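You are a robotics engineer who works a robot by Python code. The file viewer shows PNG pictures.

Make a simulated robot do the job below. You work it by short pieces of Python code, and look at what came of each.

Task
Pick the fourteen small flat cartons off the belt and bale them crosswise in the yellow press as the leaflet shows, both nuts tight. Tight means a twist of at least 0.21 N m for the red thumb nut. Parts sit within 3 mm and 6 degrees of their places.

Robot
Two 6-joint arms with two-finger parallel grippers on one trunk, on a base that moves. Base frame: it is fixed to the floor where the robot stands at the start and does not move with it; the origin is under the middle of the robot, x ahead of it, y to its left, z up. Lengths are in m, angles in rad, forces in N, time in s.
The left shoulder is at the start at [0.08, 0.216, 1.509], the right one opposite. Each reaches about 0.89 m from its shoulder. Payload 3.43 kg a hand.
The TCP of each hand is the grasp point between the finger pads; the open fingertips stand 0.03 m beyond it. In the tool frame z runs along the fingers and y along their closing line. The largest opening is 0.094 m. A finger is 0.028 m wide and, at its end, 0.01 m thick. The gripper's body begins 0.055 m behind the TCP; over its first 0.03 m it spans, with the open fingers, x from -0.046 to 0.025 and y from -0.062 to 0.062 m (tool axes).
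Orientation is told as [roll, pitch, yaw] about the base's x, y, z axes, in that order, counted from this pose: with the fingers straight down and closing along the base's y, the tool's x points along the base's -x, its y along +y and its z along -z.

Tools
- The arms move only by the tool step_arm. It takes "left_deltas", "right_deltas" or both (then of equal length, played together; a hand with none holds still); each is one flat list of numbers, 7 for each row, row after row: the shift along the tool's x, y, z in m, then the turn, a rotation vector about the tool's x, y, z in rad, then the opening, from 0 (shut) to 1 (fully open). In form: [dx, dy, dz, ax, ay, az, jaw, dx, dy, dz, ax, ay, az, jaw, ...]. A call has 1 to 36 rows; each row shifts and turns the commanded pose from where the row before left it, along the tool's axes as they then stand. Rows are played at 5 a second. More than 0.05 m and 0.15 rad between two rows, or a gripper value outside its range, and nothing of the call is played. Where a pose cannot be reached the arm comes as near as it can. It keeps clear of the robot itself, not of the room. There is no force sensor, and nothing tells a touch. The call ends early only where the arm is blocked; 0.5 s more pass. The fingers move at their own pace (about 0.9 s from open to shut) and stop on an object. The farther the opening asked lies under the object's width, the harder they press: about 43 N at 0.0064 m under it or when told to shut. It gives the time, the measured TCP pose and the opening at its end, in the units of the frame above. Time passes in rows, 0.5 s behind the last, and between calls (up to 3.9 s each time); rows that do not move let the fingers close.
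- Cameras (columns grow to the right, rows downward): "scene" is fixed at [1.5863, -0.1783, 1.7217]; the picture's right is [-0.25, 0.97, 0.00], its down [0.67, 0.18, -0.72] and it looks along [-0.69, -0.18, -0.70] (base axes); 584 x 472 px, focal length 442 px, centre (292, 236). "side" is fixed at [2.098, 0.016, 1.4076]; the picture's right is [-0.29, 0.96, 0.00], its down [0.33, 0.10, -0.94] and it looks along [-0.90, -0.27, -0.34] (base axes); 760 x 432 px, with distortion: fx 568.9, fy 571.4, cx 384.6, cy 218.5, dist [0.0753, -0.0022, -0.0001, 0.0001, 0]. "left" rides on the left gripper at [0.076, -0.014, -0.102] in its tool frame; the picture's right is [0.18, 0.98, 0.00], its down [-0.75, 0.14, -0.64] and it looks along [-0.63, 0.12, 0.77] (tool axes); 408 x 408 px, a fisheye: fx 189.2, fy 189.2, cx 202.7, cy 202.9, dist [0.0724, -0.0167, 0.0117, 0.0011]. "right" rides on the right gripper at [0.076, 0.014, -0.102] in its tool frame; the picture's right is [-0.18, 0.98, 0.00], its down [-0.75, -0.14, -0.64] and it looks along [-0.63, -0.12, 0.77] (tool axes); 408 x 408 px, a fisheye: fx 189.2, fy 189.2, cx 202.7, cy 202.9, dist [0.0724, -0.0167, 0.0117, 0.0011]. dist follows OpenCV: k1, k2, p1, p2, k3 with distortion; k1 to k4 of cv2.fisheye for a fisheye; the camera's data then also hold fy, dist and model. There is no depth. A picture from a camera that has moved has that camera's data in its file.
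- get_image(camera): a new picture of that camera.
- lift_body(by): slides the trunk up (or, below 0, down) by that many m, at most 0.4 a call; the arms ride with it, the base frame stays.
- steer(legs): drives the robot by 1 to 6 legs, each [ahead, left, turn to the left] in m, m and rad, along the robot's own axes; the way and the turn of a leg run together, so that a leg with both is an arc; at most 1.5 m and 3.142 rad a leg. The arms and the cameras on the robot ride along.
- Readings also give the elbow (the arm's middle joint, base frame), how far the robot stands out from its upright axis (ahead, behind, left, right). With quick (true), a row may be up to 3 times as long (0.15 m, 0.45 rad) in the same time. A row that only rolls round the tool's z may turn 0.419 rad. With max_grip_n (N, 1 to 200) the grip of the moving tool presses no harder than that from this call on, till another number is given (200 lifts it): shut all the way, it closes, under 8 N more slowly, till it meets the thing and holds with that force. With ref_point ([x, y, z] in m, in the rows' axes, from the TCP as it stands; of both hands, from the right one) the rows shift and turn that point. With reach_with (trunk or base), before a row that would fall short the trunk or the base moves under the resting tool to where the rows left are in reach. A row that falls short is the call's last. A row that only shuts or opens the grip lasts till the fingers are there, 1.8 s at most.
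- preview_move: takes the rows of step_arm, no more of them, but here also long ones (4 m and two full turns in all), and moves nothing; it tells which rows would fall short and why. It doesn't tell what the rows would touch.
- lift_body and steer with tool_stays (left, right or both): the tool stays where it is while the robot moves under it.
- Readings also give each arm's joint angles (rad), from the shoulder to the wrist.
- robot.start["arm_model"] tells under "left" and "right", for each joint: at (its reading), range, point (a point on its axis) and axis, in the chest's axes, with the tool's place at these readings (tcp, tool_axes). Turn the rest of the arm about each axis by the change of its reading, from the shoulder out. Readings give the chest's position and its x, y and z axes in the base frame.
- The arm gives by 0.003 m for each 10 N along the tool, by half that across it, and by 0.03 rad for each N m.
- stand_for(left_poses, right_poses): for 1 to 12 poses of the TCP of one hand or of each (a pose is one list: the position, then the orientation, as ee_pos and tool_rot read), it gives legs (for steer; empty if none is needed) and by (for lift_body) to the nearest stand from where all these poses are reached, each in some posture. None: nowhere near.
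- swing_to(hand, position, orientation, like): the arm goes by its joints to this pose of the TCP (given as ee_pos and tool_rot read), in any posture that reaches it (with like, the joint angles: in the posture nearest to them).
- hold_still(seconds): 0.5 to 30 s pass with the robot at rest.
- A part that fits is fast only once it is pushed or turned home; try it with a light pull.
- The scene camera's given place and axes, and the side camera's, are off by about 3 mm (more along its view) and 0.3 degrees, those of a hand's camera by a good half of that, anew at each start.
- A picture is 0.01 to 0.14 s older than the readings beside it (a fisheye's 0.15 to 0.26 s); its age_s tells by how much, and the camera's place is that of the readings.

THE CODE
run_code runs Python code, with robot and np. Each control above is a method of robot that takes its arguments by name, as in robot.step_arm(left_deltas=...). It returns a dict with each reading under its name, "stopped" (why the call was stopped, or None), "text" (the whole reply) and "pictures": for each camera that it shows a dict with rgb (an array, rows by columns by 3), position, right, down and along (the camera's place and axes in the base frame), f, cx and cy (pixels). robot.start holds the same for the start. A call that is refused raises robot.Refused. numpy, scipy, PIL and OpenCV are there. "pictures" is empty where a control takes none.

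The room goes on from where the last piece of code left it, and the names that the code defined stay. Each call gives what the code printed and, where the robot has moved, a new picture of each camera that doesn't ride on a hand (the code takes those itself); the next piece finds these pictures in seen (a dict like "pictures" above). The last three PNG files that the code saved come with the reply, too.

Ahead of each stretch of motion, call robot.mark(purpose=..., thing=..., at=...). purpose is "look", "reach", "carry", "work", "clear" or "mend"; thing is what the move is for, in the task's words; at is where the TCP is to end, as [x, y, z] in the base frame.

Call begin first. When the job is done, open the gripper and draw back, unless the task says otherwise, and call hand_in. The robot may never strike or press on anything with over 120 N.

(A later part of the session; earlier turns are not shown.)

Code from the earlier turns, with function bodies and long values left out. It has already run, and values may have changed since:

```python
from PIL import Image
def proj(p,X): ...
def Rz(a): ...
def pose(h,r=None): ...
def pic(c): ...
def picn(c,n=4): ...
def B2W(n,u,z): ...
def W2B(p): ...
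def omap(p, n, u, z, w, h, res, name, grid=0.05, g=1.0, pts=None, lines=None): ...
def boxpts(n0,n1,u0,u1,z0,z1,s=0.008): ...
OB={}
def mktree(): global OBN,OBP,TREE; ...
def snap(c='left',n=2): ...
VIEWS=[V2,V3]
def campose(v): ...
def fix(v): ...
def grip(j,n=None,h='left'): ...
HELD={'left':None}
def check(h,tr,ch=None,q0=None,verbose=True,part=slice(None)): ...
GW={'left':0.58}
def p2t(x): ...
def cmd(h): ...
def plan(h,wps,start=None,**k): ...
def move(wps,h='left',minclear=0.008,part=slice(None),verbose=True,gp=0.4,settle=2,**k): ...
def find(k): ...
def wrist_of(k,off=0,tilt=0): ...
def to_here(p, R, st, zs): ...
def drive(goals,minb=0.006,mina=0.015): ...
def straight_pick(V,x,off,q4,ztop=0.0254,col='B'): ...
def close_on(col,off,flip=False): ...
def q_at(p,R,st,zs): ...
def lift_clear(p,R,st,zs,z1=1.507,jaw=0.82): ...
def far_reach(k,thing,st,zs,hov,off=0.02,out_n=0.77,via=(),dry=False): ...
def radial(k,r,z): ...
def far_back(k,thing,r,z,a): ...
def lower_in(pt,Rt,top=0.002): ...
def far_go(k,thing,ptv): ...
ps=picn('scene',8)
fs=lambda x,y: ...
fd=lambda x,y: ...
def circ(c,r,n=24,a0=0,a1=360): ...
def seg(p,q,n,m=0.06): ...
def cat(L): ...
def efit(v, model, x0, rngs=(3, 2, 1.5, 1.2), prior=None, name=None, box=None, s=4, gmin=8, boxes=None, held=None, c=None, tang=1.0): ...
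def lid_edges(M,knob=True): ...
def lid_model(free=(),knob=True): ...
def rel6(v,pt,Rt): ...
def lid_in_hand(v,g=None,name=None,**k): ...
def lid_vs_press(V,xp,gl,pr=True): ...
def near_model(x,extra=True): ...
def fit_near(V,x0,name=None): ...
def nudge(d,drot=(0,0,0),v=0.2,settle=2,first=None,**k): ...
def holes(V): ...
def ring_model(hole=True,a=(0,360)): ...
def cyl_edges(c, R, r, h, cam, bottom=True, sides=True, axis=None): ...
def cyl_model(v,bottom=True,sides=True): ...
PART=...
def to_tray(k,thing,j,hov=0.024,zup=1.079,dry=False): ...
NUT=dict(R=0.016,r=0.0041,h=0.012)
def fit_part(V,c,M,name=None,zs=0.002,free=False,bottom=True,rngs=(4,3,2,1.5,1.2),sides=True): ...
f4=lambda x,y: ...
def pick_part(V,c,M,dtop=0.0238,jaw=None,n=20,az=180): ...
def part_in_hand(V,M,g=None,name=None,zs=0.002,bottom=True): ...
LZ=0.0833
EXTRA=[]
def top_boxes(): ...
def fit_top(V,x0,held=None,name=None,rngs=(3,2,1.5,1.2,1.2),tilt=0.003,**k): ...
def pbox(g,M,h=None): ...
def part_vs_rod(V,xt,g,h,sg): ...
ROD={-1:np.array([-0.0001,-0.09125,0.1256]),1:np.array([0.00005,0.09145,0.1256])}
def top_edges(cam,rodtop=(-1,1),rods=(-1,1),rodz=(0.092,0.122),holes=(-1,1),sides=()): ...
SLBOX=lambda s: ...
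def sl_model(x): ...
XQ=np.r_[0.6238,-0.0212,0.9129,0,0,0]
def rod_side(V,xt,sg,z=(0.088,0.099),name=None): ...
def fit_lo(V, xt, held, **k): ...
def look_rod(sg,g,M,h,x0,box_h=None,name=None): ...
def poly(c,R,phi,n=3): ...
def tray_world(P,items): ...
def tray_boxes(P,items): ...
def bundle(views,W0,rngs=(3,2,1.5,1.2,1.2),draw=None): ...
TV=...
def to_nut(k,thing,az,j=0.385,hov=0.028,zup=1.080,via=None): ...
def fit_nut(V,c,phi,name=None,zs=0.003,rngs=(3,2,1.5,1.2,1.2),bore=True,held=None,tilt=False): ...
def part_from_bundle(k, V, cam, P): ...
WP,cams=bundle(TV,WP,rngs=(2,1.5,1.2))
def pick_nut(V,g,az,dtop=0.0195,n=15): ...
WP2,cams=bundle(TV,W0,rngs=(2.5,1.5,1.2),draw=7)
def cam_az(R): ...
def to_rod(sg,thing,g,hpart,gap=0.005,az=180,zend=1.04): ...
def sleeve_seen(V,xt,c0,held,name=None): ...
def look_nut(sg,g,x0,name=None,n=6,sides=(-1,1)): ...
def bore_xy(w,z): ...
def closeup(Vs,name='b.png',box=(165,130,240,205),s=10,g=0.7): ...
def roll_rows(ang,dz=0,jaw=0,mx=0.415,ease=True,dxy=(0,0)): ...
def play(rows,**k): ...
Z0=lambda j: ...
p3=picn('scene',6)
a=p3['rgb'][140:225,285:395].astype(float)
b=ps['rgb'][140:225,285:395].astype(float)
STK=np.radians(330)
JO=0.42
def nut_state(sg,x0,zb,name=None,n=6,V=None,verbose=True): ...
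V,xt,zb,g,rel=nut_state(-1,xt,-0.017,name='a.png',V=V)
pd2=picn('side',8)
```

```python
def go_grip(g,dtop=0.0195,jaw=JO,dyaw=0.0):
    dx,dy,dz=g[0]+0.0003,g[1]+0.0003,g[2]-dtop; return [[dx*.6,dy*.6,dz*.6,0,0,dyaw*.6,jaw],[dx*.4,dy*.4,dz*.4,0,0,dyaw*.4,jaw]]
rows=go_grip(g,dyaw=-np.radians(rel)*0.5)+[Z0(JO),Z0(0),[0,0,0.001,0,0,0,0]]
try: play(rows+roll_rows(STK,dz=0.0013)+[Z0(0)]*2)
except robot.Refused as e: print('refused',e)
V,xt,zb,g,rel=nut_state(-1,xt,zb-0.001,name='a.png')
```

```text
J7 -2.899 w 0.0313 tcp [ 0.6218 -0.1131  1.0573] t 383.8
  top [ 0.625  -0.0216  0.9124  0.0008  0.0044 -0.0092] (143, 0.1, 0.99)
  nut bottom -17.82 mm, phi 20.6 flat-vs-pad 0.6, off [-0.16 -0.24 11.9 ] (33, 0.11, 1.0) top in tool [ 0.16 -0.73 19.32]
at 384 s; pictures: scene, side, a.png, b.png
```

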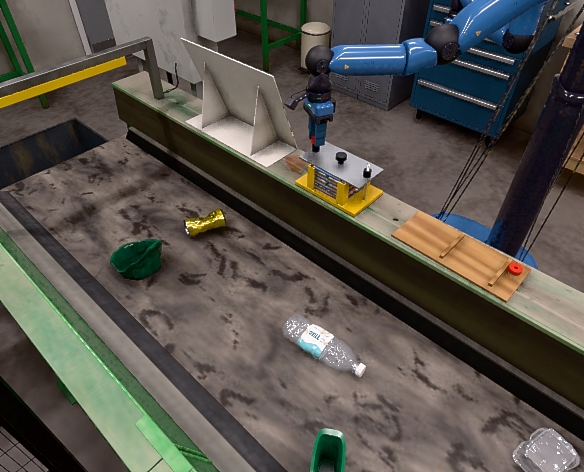

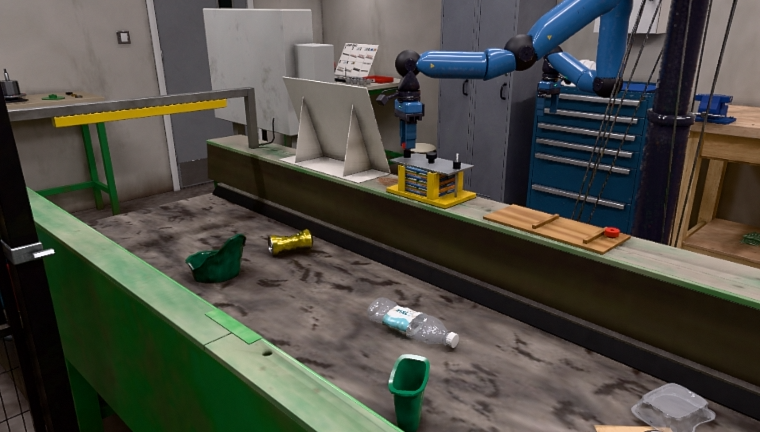

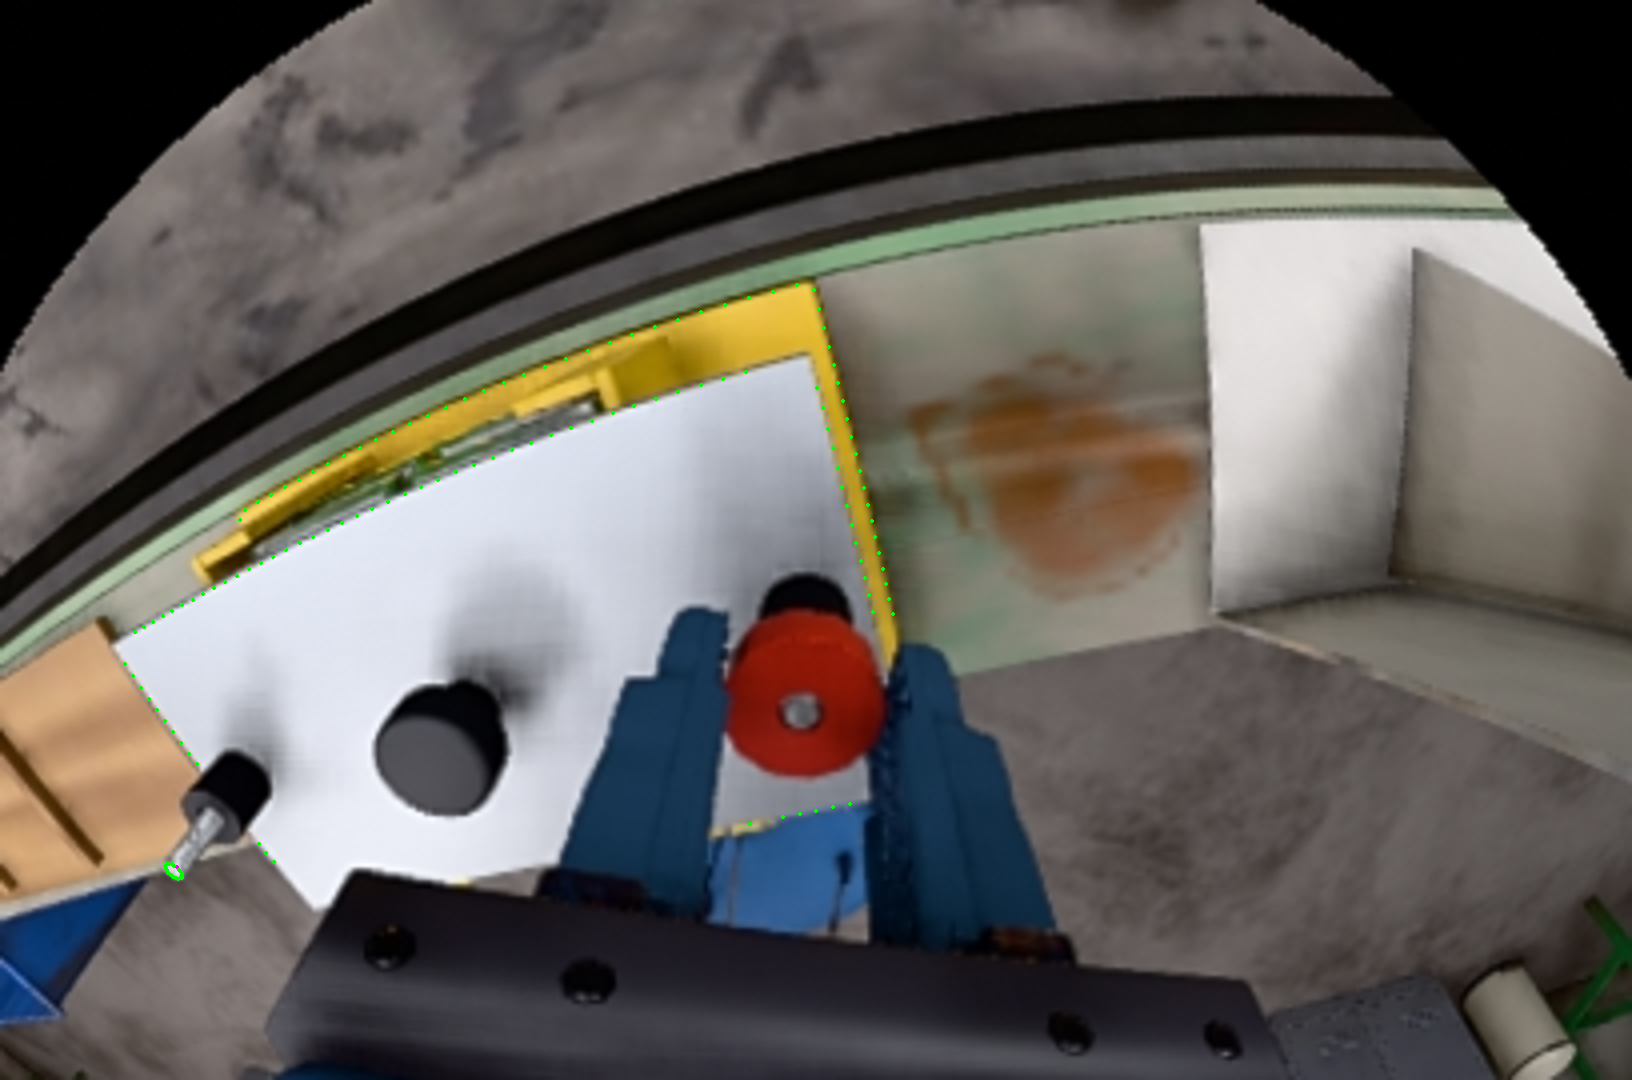

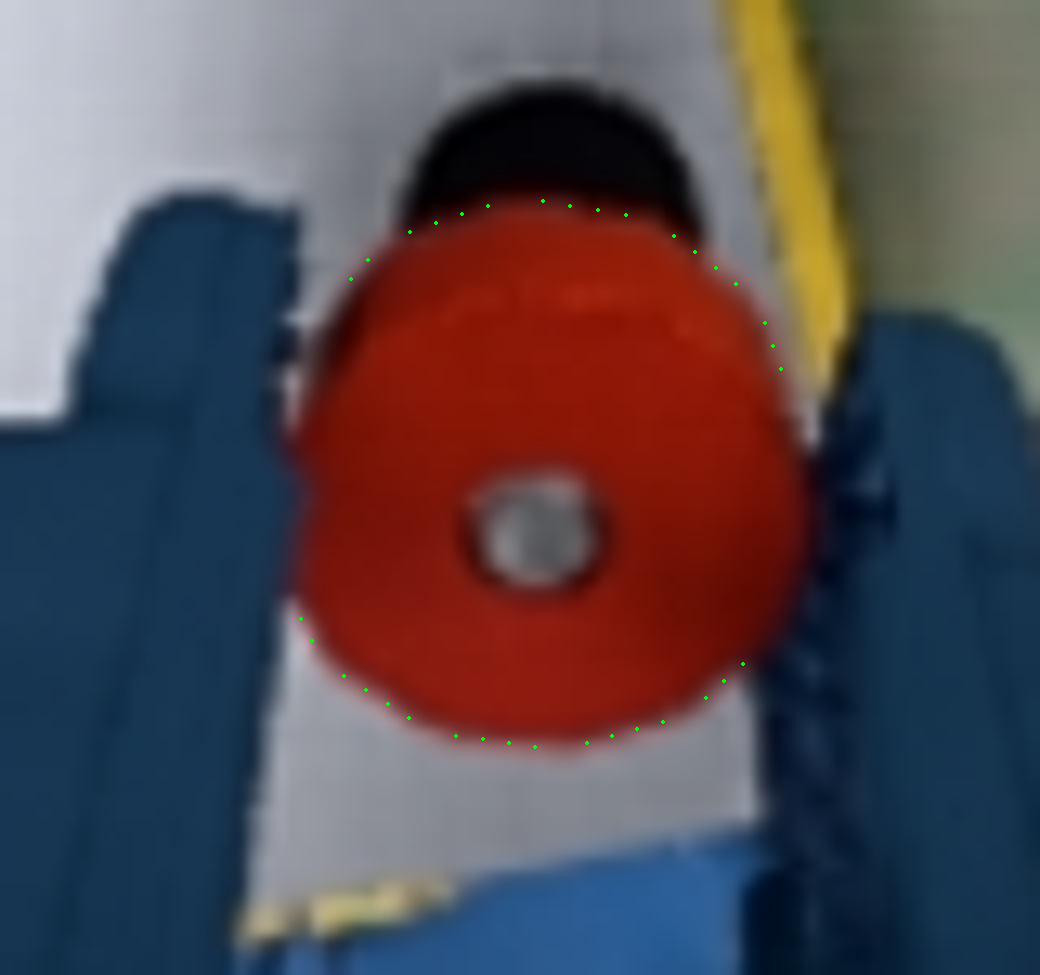

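```python
def nut_vs_tip(V,xt,sg,zb,name=None):
    R,o=p2t(xt); tp,tR=campose(V); cam=(fix(V)['position']-o)@R; ca=np.arctan2(*(cam[:2]-ROD[sg][:2])[::-1]); zt=ROD[sg][2]+zb+0.017; best=None
    uv=proj(fix(V),R@np.r_[ROD[sg][:2],zt]+o)[0].round().astype(int)
    for ph in np.radians(cam_az(tR)+15+np.array([0,-10,10])):
        P0_,_=poly((0,0,0),1,ph,6); cs=np.cos(np.arctan2(P0_[:,1],P0_[:,0])-ca); far=cs<0.1; near=cs>0.3
        def m(x):
            c=ROD[sg][:2]+x[2:4]; P_,D=poly(np.r_[c,x[0]],x[4],x[1],6); P2,D2=circ(np.r_[c,ROD[sg][2]],x[5],32)
            P_,D=np.vstack([P_[far],P_[near]-[0,0,0.012],P2]),np.vstack([D[far],D[near],D2]); return P_@R.T+o,D@R.T
        kw=dict(tang=0.35,prior=lambda x:np.r_[np.repeat(x[2:4]/0.001*.1,4),np.repeat((x[4]-NUT['R'])/0.0002*.1,9),np.repeat((x[5]-0.0029)/0.0002*.1,9)],box=(uv[0]-30,uv[1]-32,uv[0]+30,uv[1]+25),s=16)
        x,q=efit(V,m,[zt,ph,0,0,NUT['R'],0.0029],rngs=(1.5,1.2,1,1),**kw)
        if best is None or q[1]<best[1][1]:
            best=(x,q)
            if name: efit(V,m,x,rngs=(1,),name=name,**kw)
    x,q=best; zb=x[0]-0.017-ROD[sg][2]; rel=(np.degrees(x[1]+xt[5])-cam_az(tR))%30-15; g=tR.T@(R@np.r_[ROD[sg][:2]+x[2:4],x[0]]+o-tp)
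    print('  by tip: bottom %.2f phi %.1f rel %.1f'%(zb*1e3,np.degrees(x[1])%30,rel),(x[2:]*1e3).round(2),q,'top in tool',(g*1e3).round(2)); return zb,g,rel
Vp=VIEWS[-2]; xtp=fit_top(Vp,XQ,held=pbox(np.array([0,0,.028]),NUT,0.013),rodtop=(1,),rods=(),holes=(),sides=(-1,1),tilt=0.002)
nut_vs_tip(Vp,xtp,-1,-0.0175,'a.png'); nut_vs_tip(V,xt,-1,-0.018,'b.png'); closeup([Vp,V],'c.png',box=(180,152,222,195),s=18)
```

```text
top [ 0.6238 -0.0217  0.9137 -0.0013  0.001   0.0015] (101, 0.21, 0.96)
  by tip: bottom -16.71 phi 20.7 rel 1.8 [-0.03 -0.57 15.84  3.02] (96, 0.09, 1.0) top in tool [ 0.26 -0.01 27.26]
  by tip: bottom -17.84 phi 20.7 rel 0.8 [-0.22 -0.3  15.88  3.  ] (79, 0.1, 1.0) top in tool [ 0.09 -0.37 19.34]
at 384 s; pictures: a.png, b.png, c.png
```

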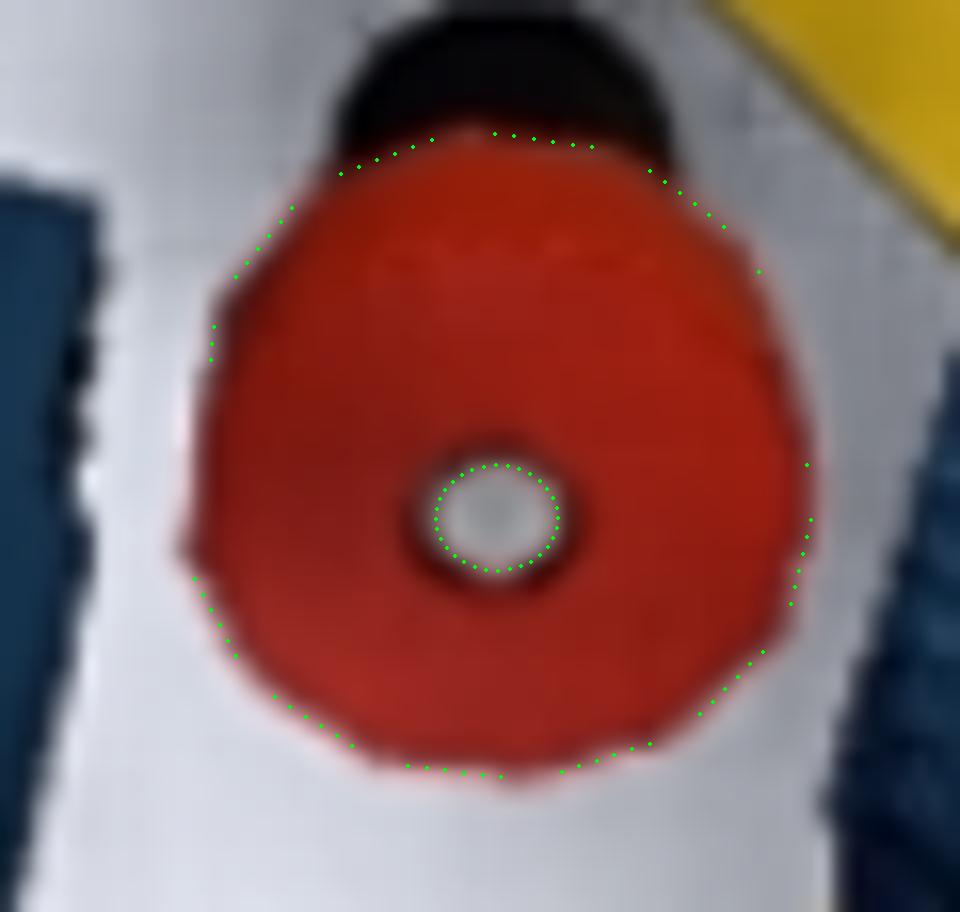

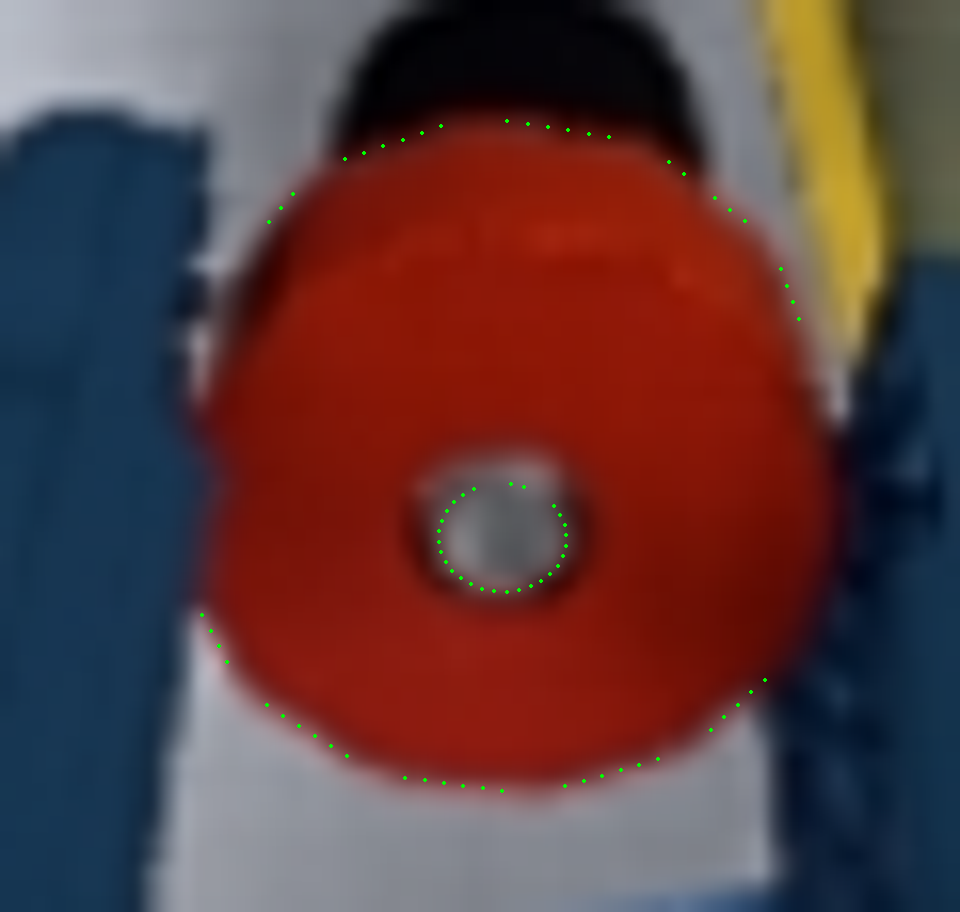

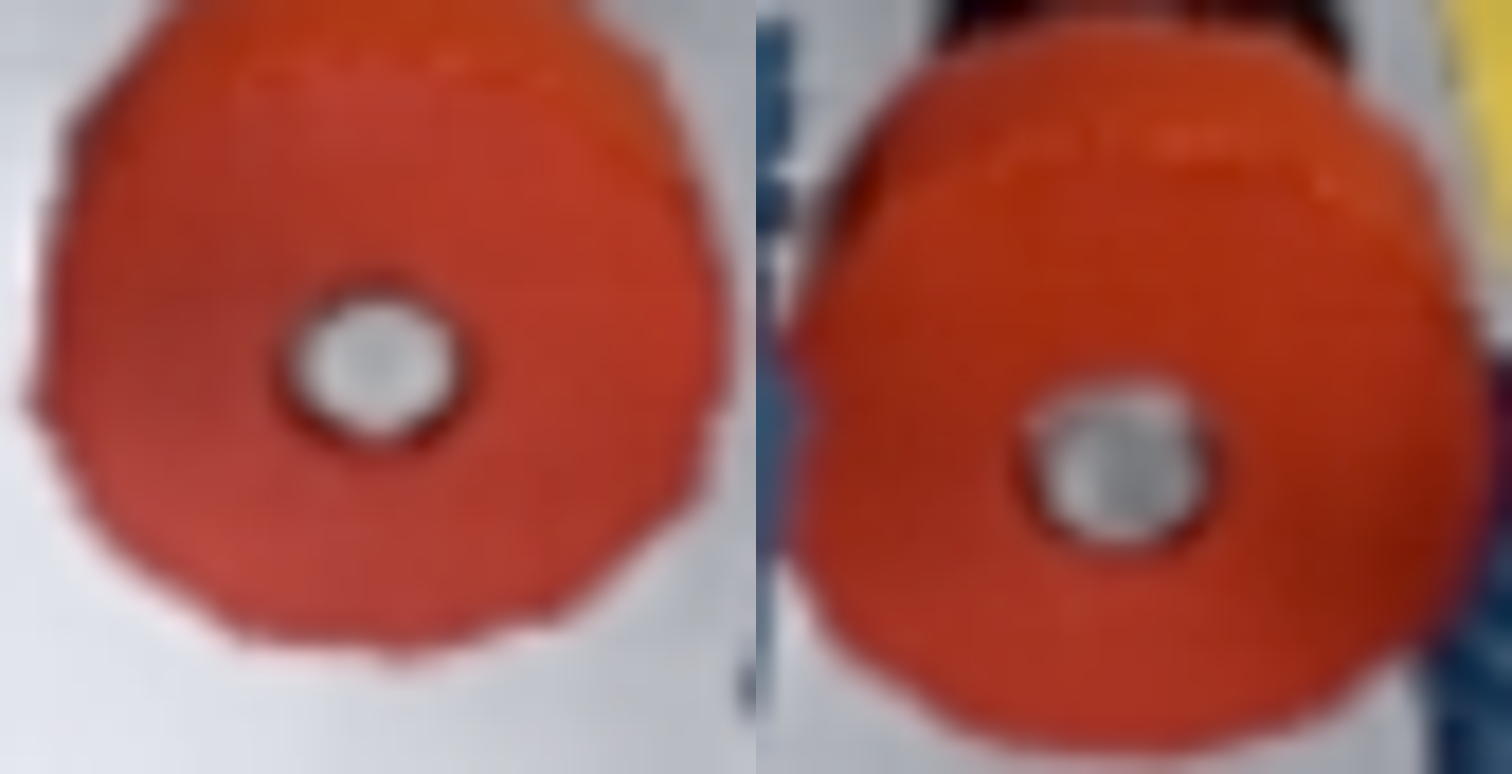

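```python
PITCH=0.00125
def cycle(ang=STK,back=STK,n=None,tail=2,dxy=(0,0),dz0=0):
    rows=[Z0(JO)]+roll_rows(-back,jaw=JO,dxy=dxy,dz=dz0)+[Z0(JO),Z0(0)]+roll_rows(ang,dz=PITCH*ang/2/np.pi)+[Z0(0)]*tail
    return play(rows,**({'max_grip_n':n} if n else {}))
def see_nut(sg,zb,name=None,n=6):
    pic('left'); V=snap(n=n); tp,tR=campose(V); R,o=p2t(XQ); g=tR.T@(R@(ROD[sg]+[0,0,zb+0.017])+o-tp)
    xt=fit_top(V,XQ,held=pbox(g,NUT,0.013),rodtop=(),rods=(),holes=(),sides=(-1,1),tilt=0.002,rngs=(4,3,2,1.5,1.2,1.2),name=name and 'a.png'); zb,g,rel=nut_vs_tip(V,xt,sg,zb,name); return V,xt,zb,g,rel
zb=-0.01784; HZ=[zb]
for i in range(3):
    cycle(); V,xt,zb,g,rel=see_nut(-1,zb-0.00115,'b.png'); HZ.append(zb)
    if abs(rel)>4 or HZ[-2]-HZ[-1]<0.0006: break
print(np.round(np.array(HZ)*1e3,2))
```

```text
J7 -2.899 w 0.0303 tcp [ 0.6228 -0.1125  1.0535] t 392.8
  top [ 0.6238 -0.0204  0.9119 -0.0002  0.0024 -0.0002] (122, 0.11, 0.99)
  by tip: bottom -18.43 phi 19.7 rel 0.4 [ 0.65 -0.64 15.76  3.1 ] (70, 0.08, 1.0) top in tool [ 0.39 -0.48 16.79]
[-17.84 -18.43]
at 393 s; pictures: scene, side, a.png, b.png
```

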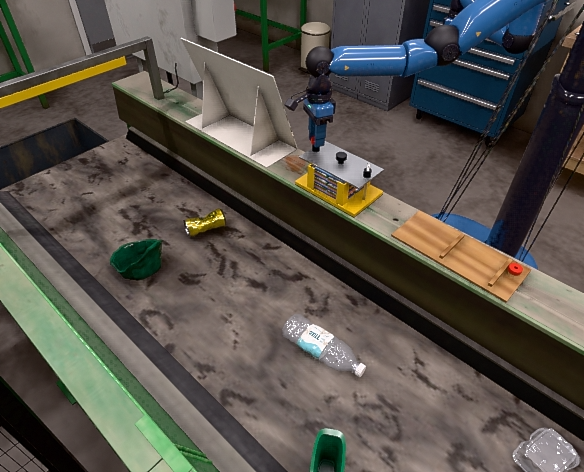

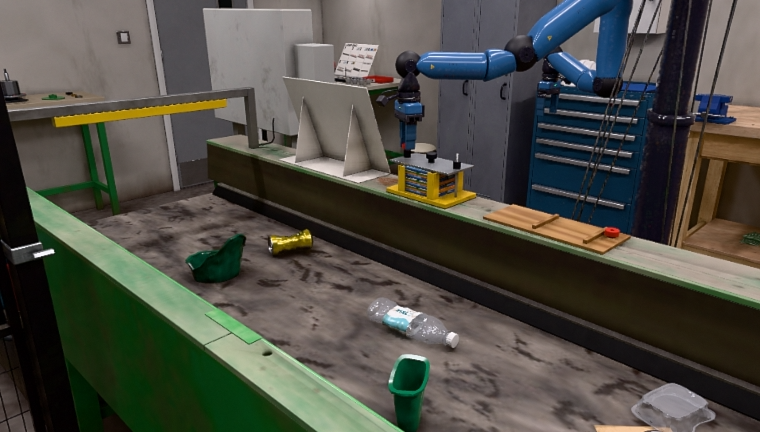

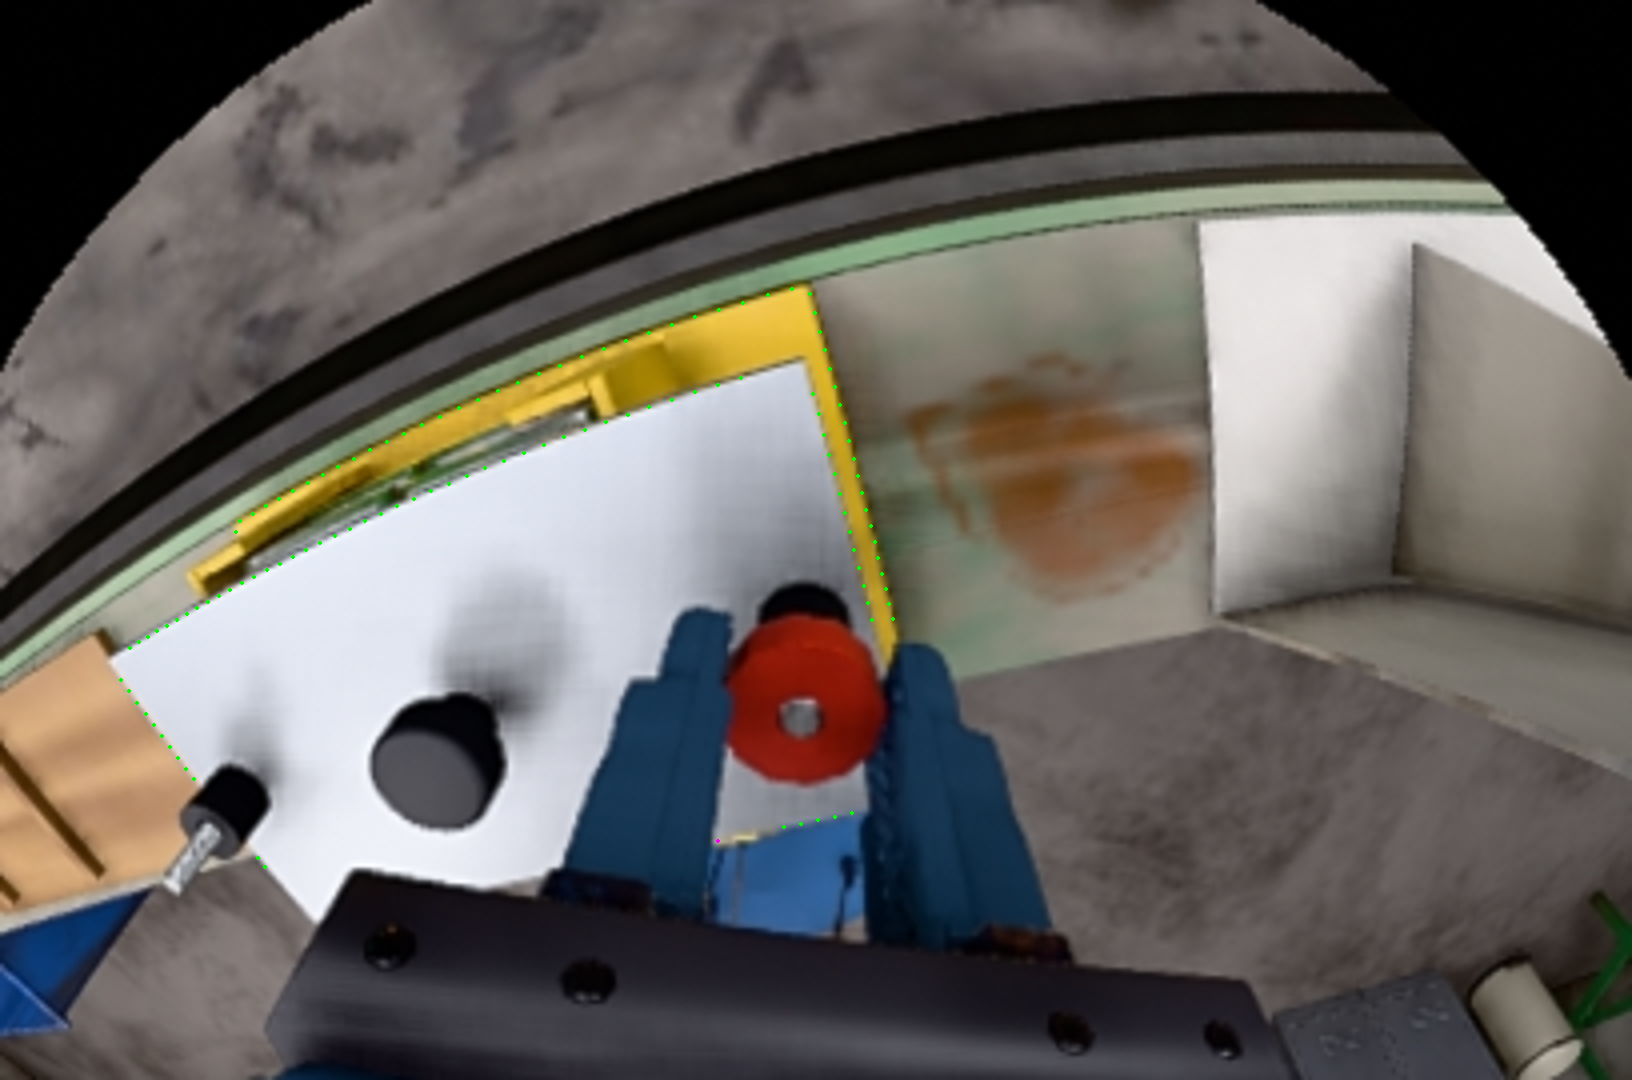

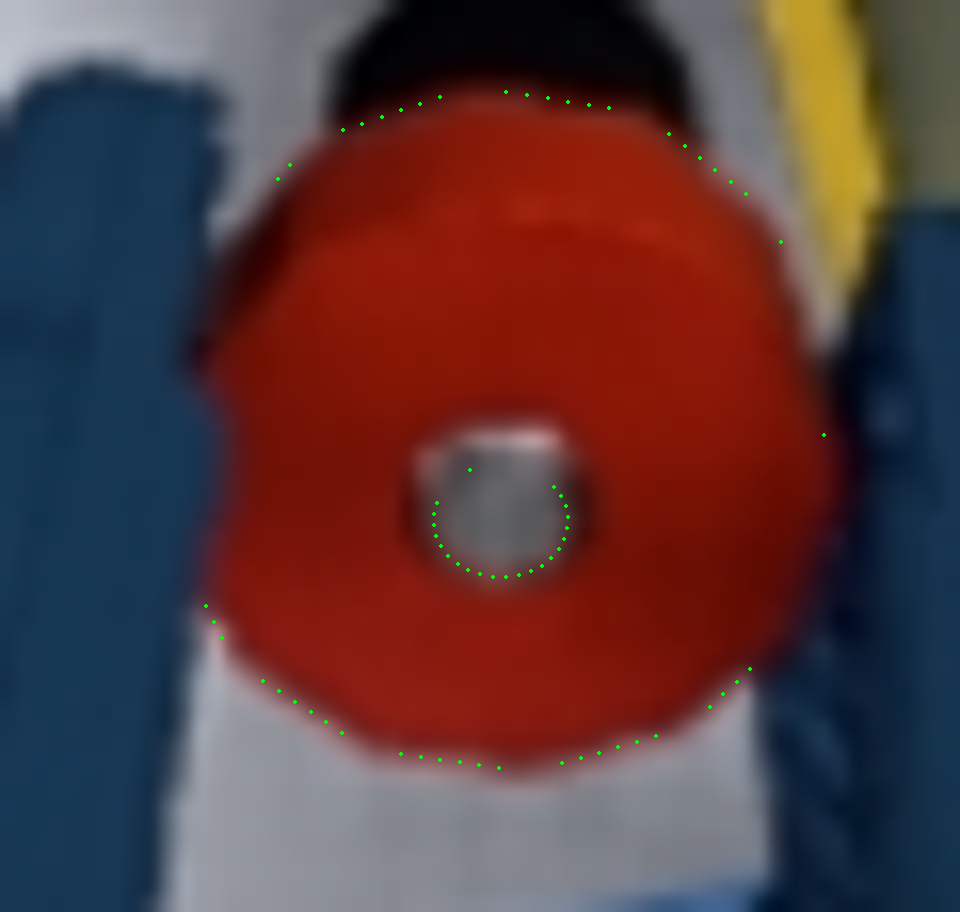

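```python
NOFF={-1:np.array([-0.0002,-0.0003]),1:np.array([0.0,0.0])}
def nut_h(V,sg,zb,name=None,quiet=False):
    tp,tR=campose(V); R,o=p2t(XQ); g=tR.T@(R@(ROD[sg]+[0,0,zb+0.017])+o-tp)
    xt=fit_top(V,XQ,held=pbox(g,NUT,0.013),rodtop=(),rods=(),holes=(),sides=(-1,1),tilt=0.002,rngs=(4,3,2,1.5,1.2,1.2),name=name and 'a.png'); R,o=p2t(xt)
    cam=(fix(V)['position']-o)@R; c=ROD[sg][:2]+NOFF[sg]; zt=ROD[sg][2]+zb+0.017; ca=np.arctan2(*(cam[:2]-c)[::-1]); best=None; side=np.array([-np.sin(ca),np.cos(ca)])
    uv=proj(fix(V),R@np.r_[c,zt]+o)[0].round().astype(int)
    for ph in np.radians(cam_az(tR)+15+np.array([0,-10,10])):
        P0_,_=poly((0,0,0),1,ph,6); cs=np.cos(np.arctan2(P0_[:,1],P0_[:,0])-ca); far=cs<0.1; near=cs>0.3
        def m(x):
            P_,D=poly(np.r_[c+side*x[2],x[0]],x[3],x[1],6); P_,D=np.vstack([P_[far],P_[near]-[0,0,0.012]]),np.vstack([D[far],D[near]]); return P_@R.T+o,D@R.T
        kw=dict(tang=0.35,prior=lambda x:np.repeat((x[3]-0.01585)/0.0002*.1,9),box=(uv[0]-30,uv[1]-32,uv[0]+30,uv[1]+25),s=16)
        x,q=efit(V,m,[zt,ph,0,0.01585],rngs=(2.5,1.5,1.2,1),**kw)
        if best is None or q[1]<best[1][1]:
            best=(x,q)
            if name: efit(V,m,x,rngs=(1,),name=name,**kw)
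    x,q=best; zb=x[0]-0.017-ROD[sg][2]; rel=(np.degrees(x[1]+xt[5])-cam_az(tR))%30-15; g=tR.T@(R@np.r_[c+side*x[2],x[0]]+o-tp); az=cam_az(tR)-np.degrees(xt[5])
    print('  NUT bottom %.2f phi %.1f rel %.1f hand az %.2f'%(zb*1e3,np.degrees(x[1])%30,rel,az),(x[2:]*1e3).round(2),q,'top in tool',(g*1e3).round(2)); return dict(V=V,xt=xt,zb=zb,g=g,rel=rel,az=az,phi=np.degrees(x[1])%30)
for w,z in((VIEWS[-3],-0.0167),(VIEWS[-2],-0.0178),(VIEWS[-1],-0.019)): s_=nut_h(w,-1,z)
```

```text
top [ 0.6238 -0.0217  0.9137 -0.0014  0.0011  0.0014] (102, 0.2, 0.96)
  NUT bottom -17.29 phi 20.7 rel 1.8 hand az 303.85 [-0.07 15.91] (64, 0.11, 1.0) top in tool [-0.06  0.04 27.83]
  top [ 0.625  -0.0216  0.9124  0.0007  0.0046 -0.0093] (123, 0.09, 1.0)
  NUT bottom -17.81 phi 20.8 rel 0.8 hand az 334.95 [-0.02 15.87] (51, 0.12, 1.0) top in tool [ 0.11 -0.36 19.31]
  top [ 0.6238 -0.0204  0.9119 -0.0002  0.0024 -0.0002] (122, 0.11, 0.99)
  NUT bottom -19.88 phi 19.7 rel 0.4 hand az 334.30 [-0.08 15.94] (49, 0.09, 1.0) top in tool [-0.51 -0.33 18.23]
at 393 s; pictures: none, as the robot has not moved
```

```python
def see(sg,zb,name=None,n=6):
    pic('left'); return nut_h(snap(n=n),sg,zb,name)
zb=-0.0192; SS=[s_]
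for i in range(2):
    cycle(); zb-=0.00115; s_=see(-1,zb,'b.png'); SS.append(s_)
    if abs(s_['rel'])>4: break
closeup([s['V'] for s in SS],'c.png',box=(180,140,222,200),s=12)
```

```text
J7 -2.896 w 0.0301 tcp [ 0.6233 -0.1127  1.0533] t 402.1
  top [ 0.6241 -0.0216  0.9127 -0.0004  0.0006  0.0017] (123, 0.11, 0.98)
  NUT bottom -21.08 phi 20.5 rel 0.9 hand az 334.58 [-0.14 15.95] (45, 0.09, 1.0) top in tool [-0.96 -0.35 19.16]
  J7 -2.896 w 0.031 tcp [ 0.6229 -0.1129  1.0521] t 410.7
  top [ 0.6252 -0.0208  0.9123  0.0003  0.0025 -0.0063] (122, 0.1, 0.98)
  NUT bottom -22.42 phi 22.4 rel 2.5 hand az 334.95 [-0.16 15.93] (51, 0.1, 1.0) top in tool [-0.5  -0.32 18.16]
at 411 s; pictures: scene, side, a.png, b.png, c.png
```

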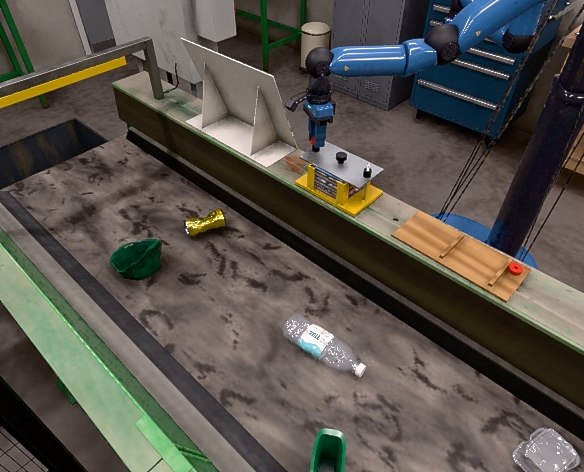

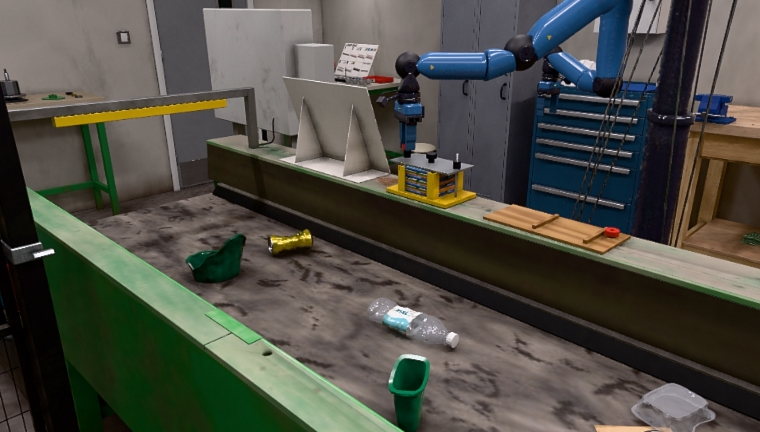

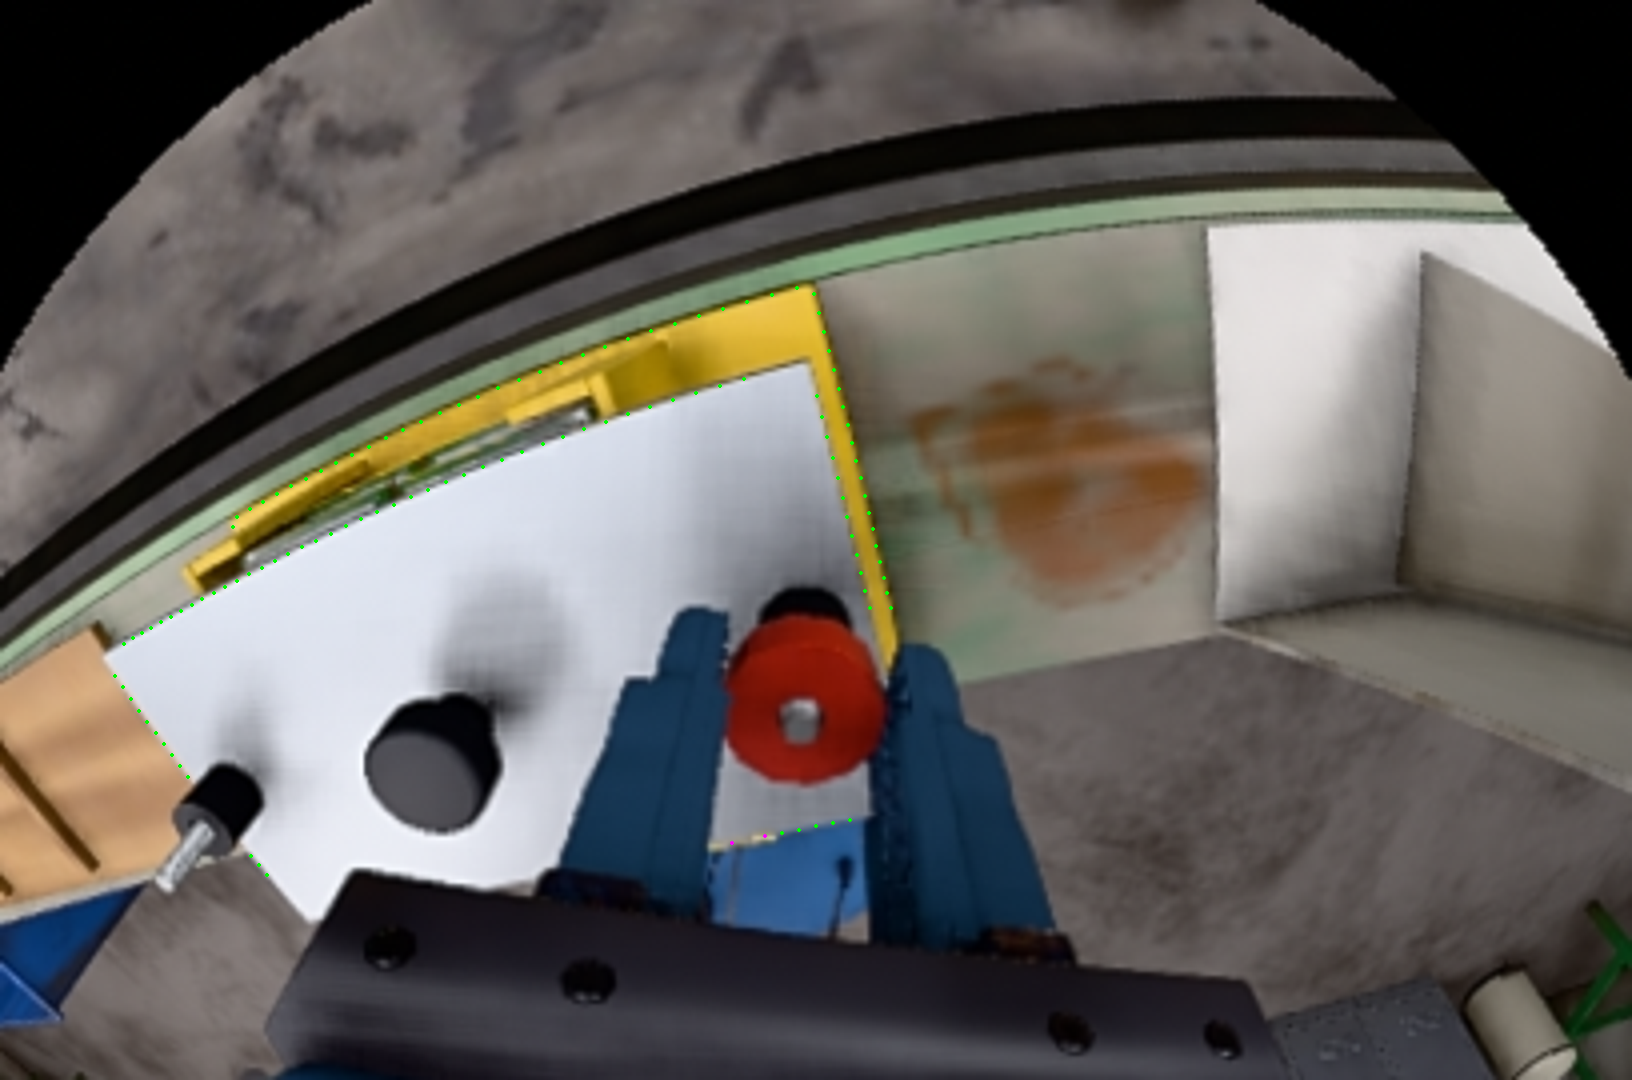

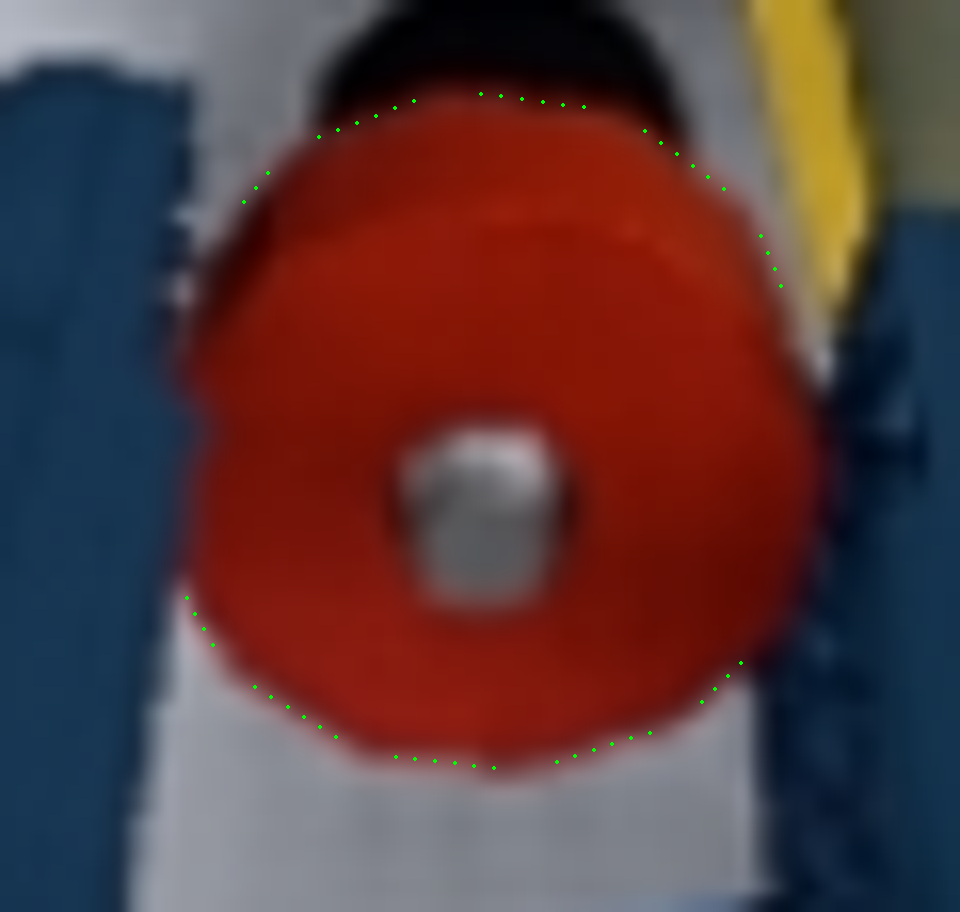

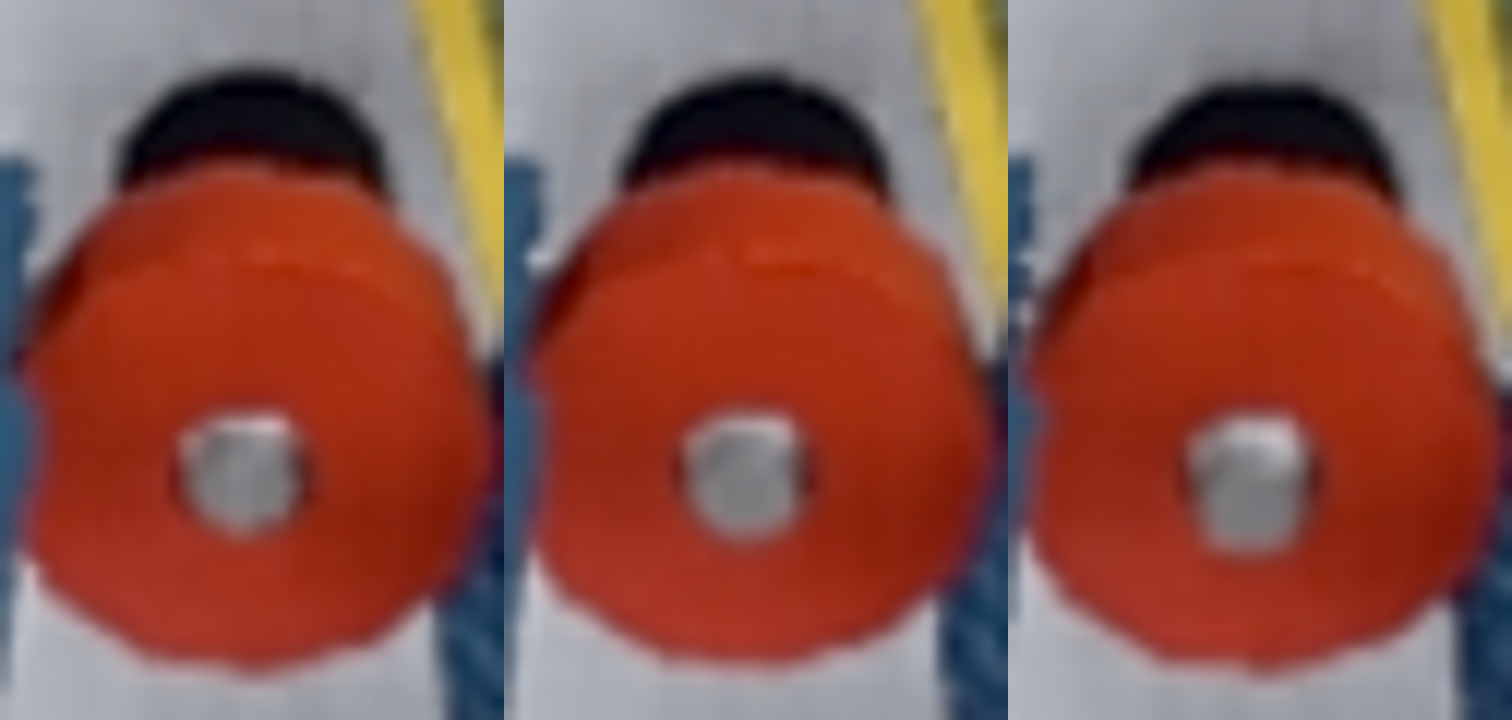

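```python
robot.mark(purpose='clear',thing='first nut',at=[float(x) for x in pose('left')[0]+[0,0,0.03]])
grip(0.40); HELD['left']=None; GW['left']=0
OB['nut1']=boxpts(XQ[0]-.012,XQ[0]+.012,XQ[1]-.0914-.012,XQ[1]-.0914+.012,1.021,1.033,0.004); OB['small']=boxpts(0.585,0.607,0.491,0.513,0.909,0.924,0.006); mktree()
NBOX=lambda s:[[-.0175,s*.0914-.0175,LZ+.024],[.0175,s*.0914+.0175,LZ+.039]]
EXTRA[:]=[SLBOX(-1),SLBOX(1),NBOX(-1)]
def spin(R0,deg): return R0@Rz(-np.radians(deg))      # same tool axis, camera azimuth raised by deg
def move_spin(wps,**k):
    try: return move(wps,da=0.33,**k)
    except robot.Refused as e: print('refused:',str(e)[:160]); return move(wps,**k)
p0,R0=cmd('left'); b=W2B(p0); a0=cam_az(R0); azn=259.8; tot=azn+360-a0; t=PART['n2']+[0,0,0.0195]; print(a0,tot)
robot.mark(purpose='reach',thing='second nut',at=[float(x) for x in B2W(*t)])
wps=[dict(p=B2W(b[0],b[1],1.082),r=0.01,v=0.5),dict(p=B2W(0.645,0.10,1.083),R=spin(R0,tot*0.38),r=0.05),dict(p=B2W(0.625,0.30,1.045),R=spin(R0,tot*0.72),r=0.05),dict(p=B2W(t[0],t[1]-0.03,t[2]+0.058),R=spin(R0,tot),r=0.04),dict(p=B2W(t[0],t[1],t[2]+0.028),v=0.7)]
Q,E,cl=check('left',plan('left',wps,da=0.33)); print([(round(c[0],3),c[1]) for c in cl])
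move_spin(wps,minclear=-0.004,settle=3); pic('left'); V=snap(n=8); VN2=V
x,g,rel=fit_nut(V,PART['n2'],WP['n2p'],'a.png')
TV.append((VN2,('n2','far'))); WP3,cams=bundle(TV,WP2,rngs=(2.5,1.5,1.2),draw=len(TV)-1); gb=part_from_bundle('n2',V,cams[-1],WP3); print(gb*1e3)
```

```text
grip 0.0372 [ 0.6227 -0.1125  1.0509] None t 411.6
334.47119942875304 285.3288005712469
left rows 19 ikerr 0.0000 clear 0.004 ('nut1', 32) row 0 margins [0.34 1.36 9.   0.79 2.86 0.07 0.1 ] maxdq [0.08 0.07 0.   0.13 0.   0.09 0.27] qend [ 1.53  0.41  0.    1.24  0.   -1.65  0.91]
[(0.004, 'nut1'), (0.014, 'rods'), (0.021, 'rods'), (0.03, 'lidon'), (0.032, 'lidon'), (0.015, 'rods'), (0.016, 'rods'), (0.035, 'rods'), (0.061, 'rods'), (0.09, 'sleeves'), (0.116, 'lidon'), (0.112, 'tray'), (0.104, 'tray'), (0.095, 'tray'), (0.086, 'tray'), (0.076, 'tray'), (0.054, 'small'), (0.033, 'small'), (0.022, 'small')]
left rows 19 ikerr 0.0000 clear 0.004 ('nut1', 32) row 0 margins [0.34 1.36 9.   0.79 2.86 0.07 0.1 ] maxdq [0.08 0.07 0.   0.13 0.   0.09 0.27] qend [ 1.53  0.41  0.    1.24  0.   -1.65  0.91]
refused: row 3 steps farther than a row can; nothing moved
left rows 39 ikerr 0.0000 clear 0.004 ('nut1', 32) row 0 margins [0.34 1.36 9.   0.79 2.86 0.07 0.1 ] maxdq [0.05 0.03 0.   0.1  0.   0.08 0.12] qend [ 1.53  0.41  0.    1.24  0.   -1.65  0.91]
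  at [0.5929 0.5022 0.974 ] err mm [-3.2  0.2  0.4] rot mrad [ 4. -2.  2.] w 0.0372 zs 1.5082 t 420.7
  nut [595.5 502.8 925.8] phi 5.7 flat-vs-pad 0.6 deg bore 4.28  (59, 0.15, 0.95) in tool mm [-0.7  -2.29 48.19]
2325 0.112 0.985
[[-0.4  0.1 -1.  -0.4 -1.1  0.5]
 [ 0.1  1.4  0.4 -2.4 -1.6  0.6]
 [ 0.3  0.3 -0.1 -0.3  0.4 -0.4]
 [-0.2 -0.3 -0.1  1.1  0.2  1.1]
 [ 1.2 -0.2 -0.   0.7 -0.9  0.6]
 [-1.  -0.5  0.5 -1.2 -1.4  0.4]
 [ 0.2 -0.2  0.2  3.6 -2.1 -0.2]
 [-0.3  0.2 -0.3  5.6 -2.9 -2.1]
 [ 0.1 -0.8  0.4 -0.7 -0.3 -0. ]]
[-0.7151 -2.3276 48.5255]
at 421 s; pictures: scene, side, a.png
```

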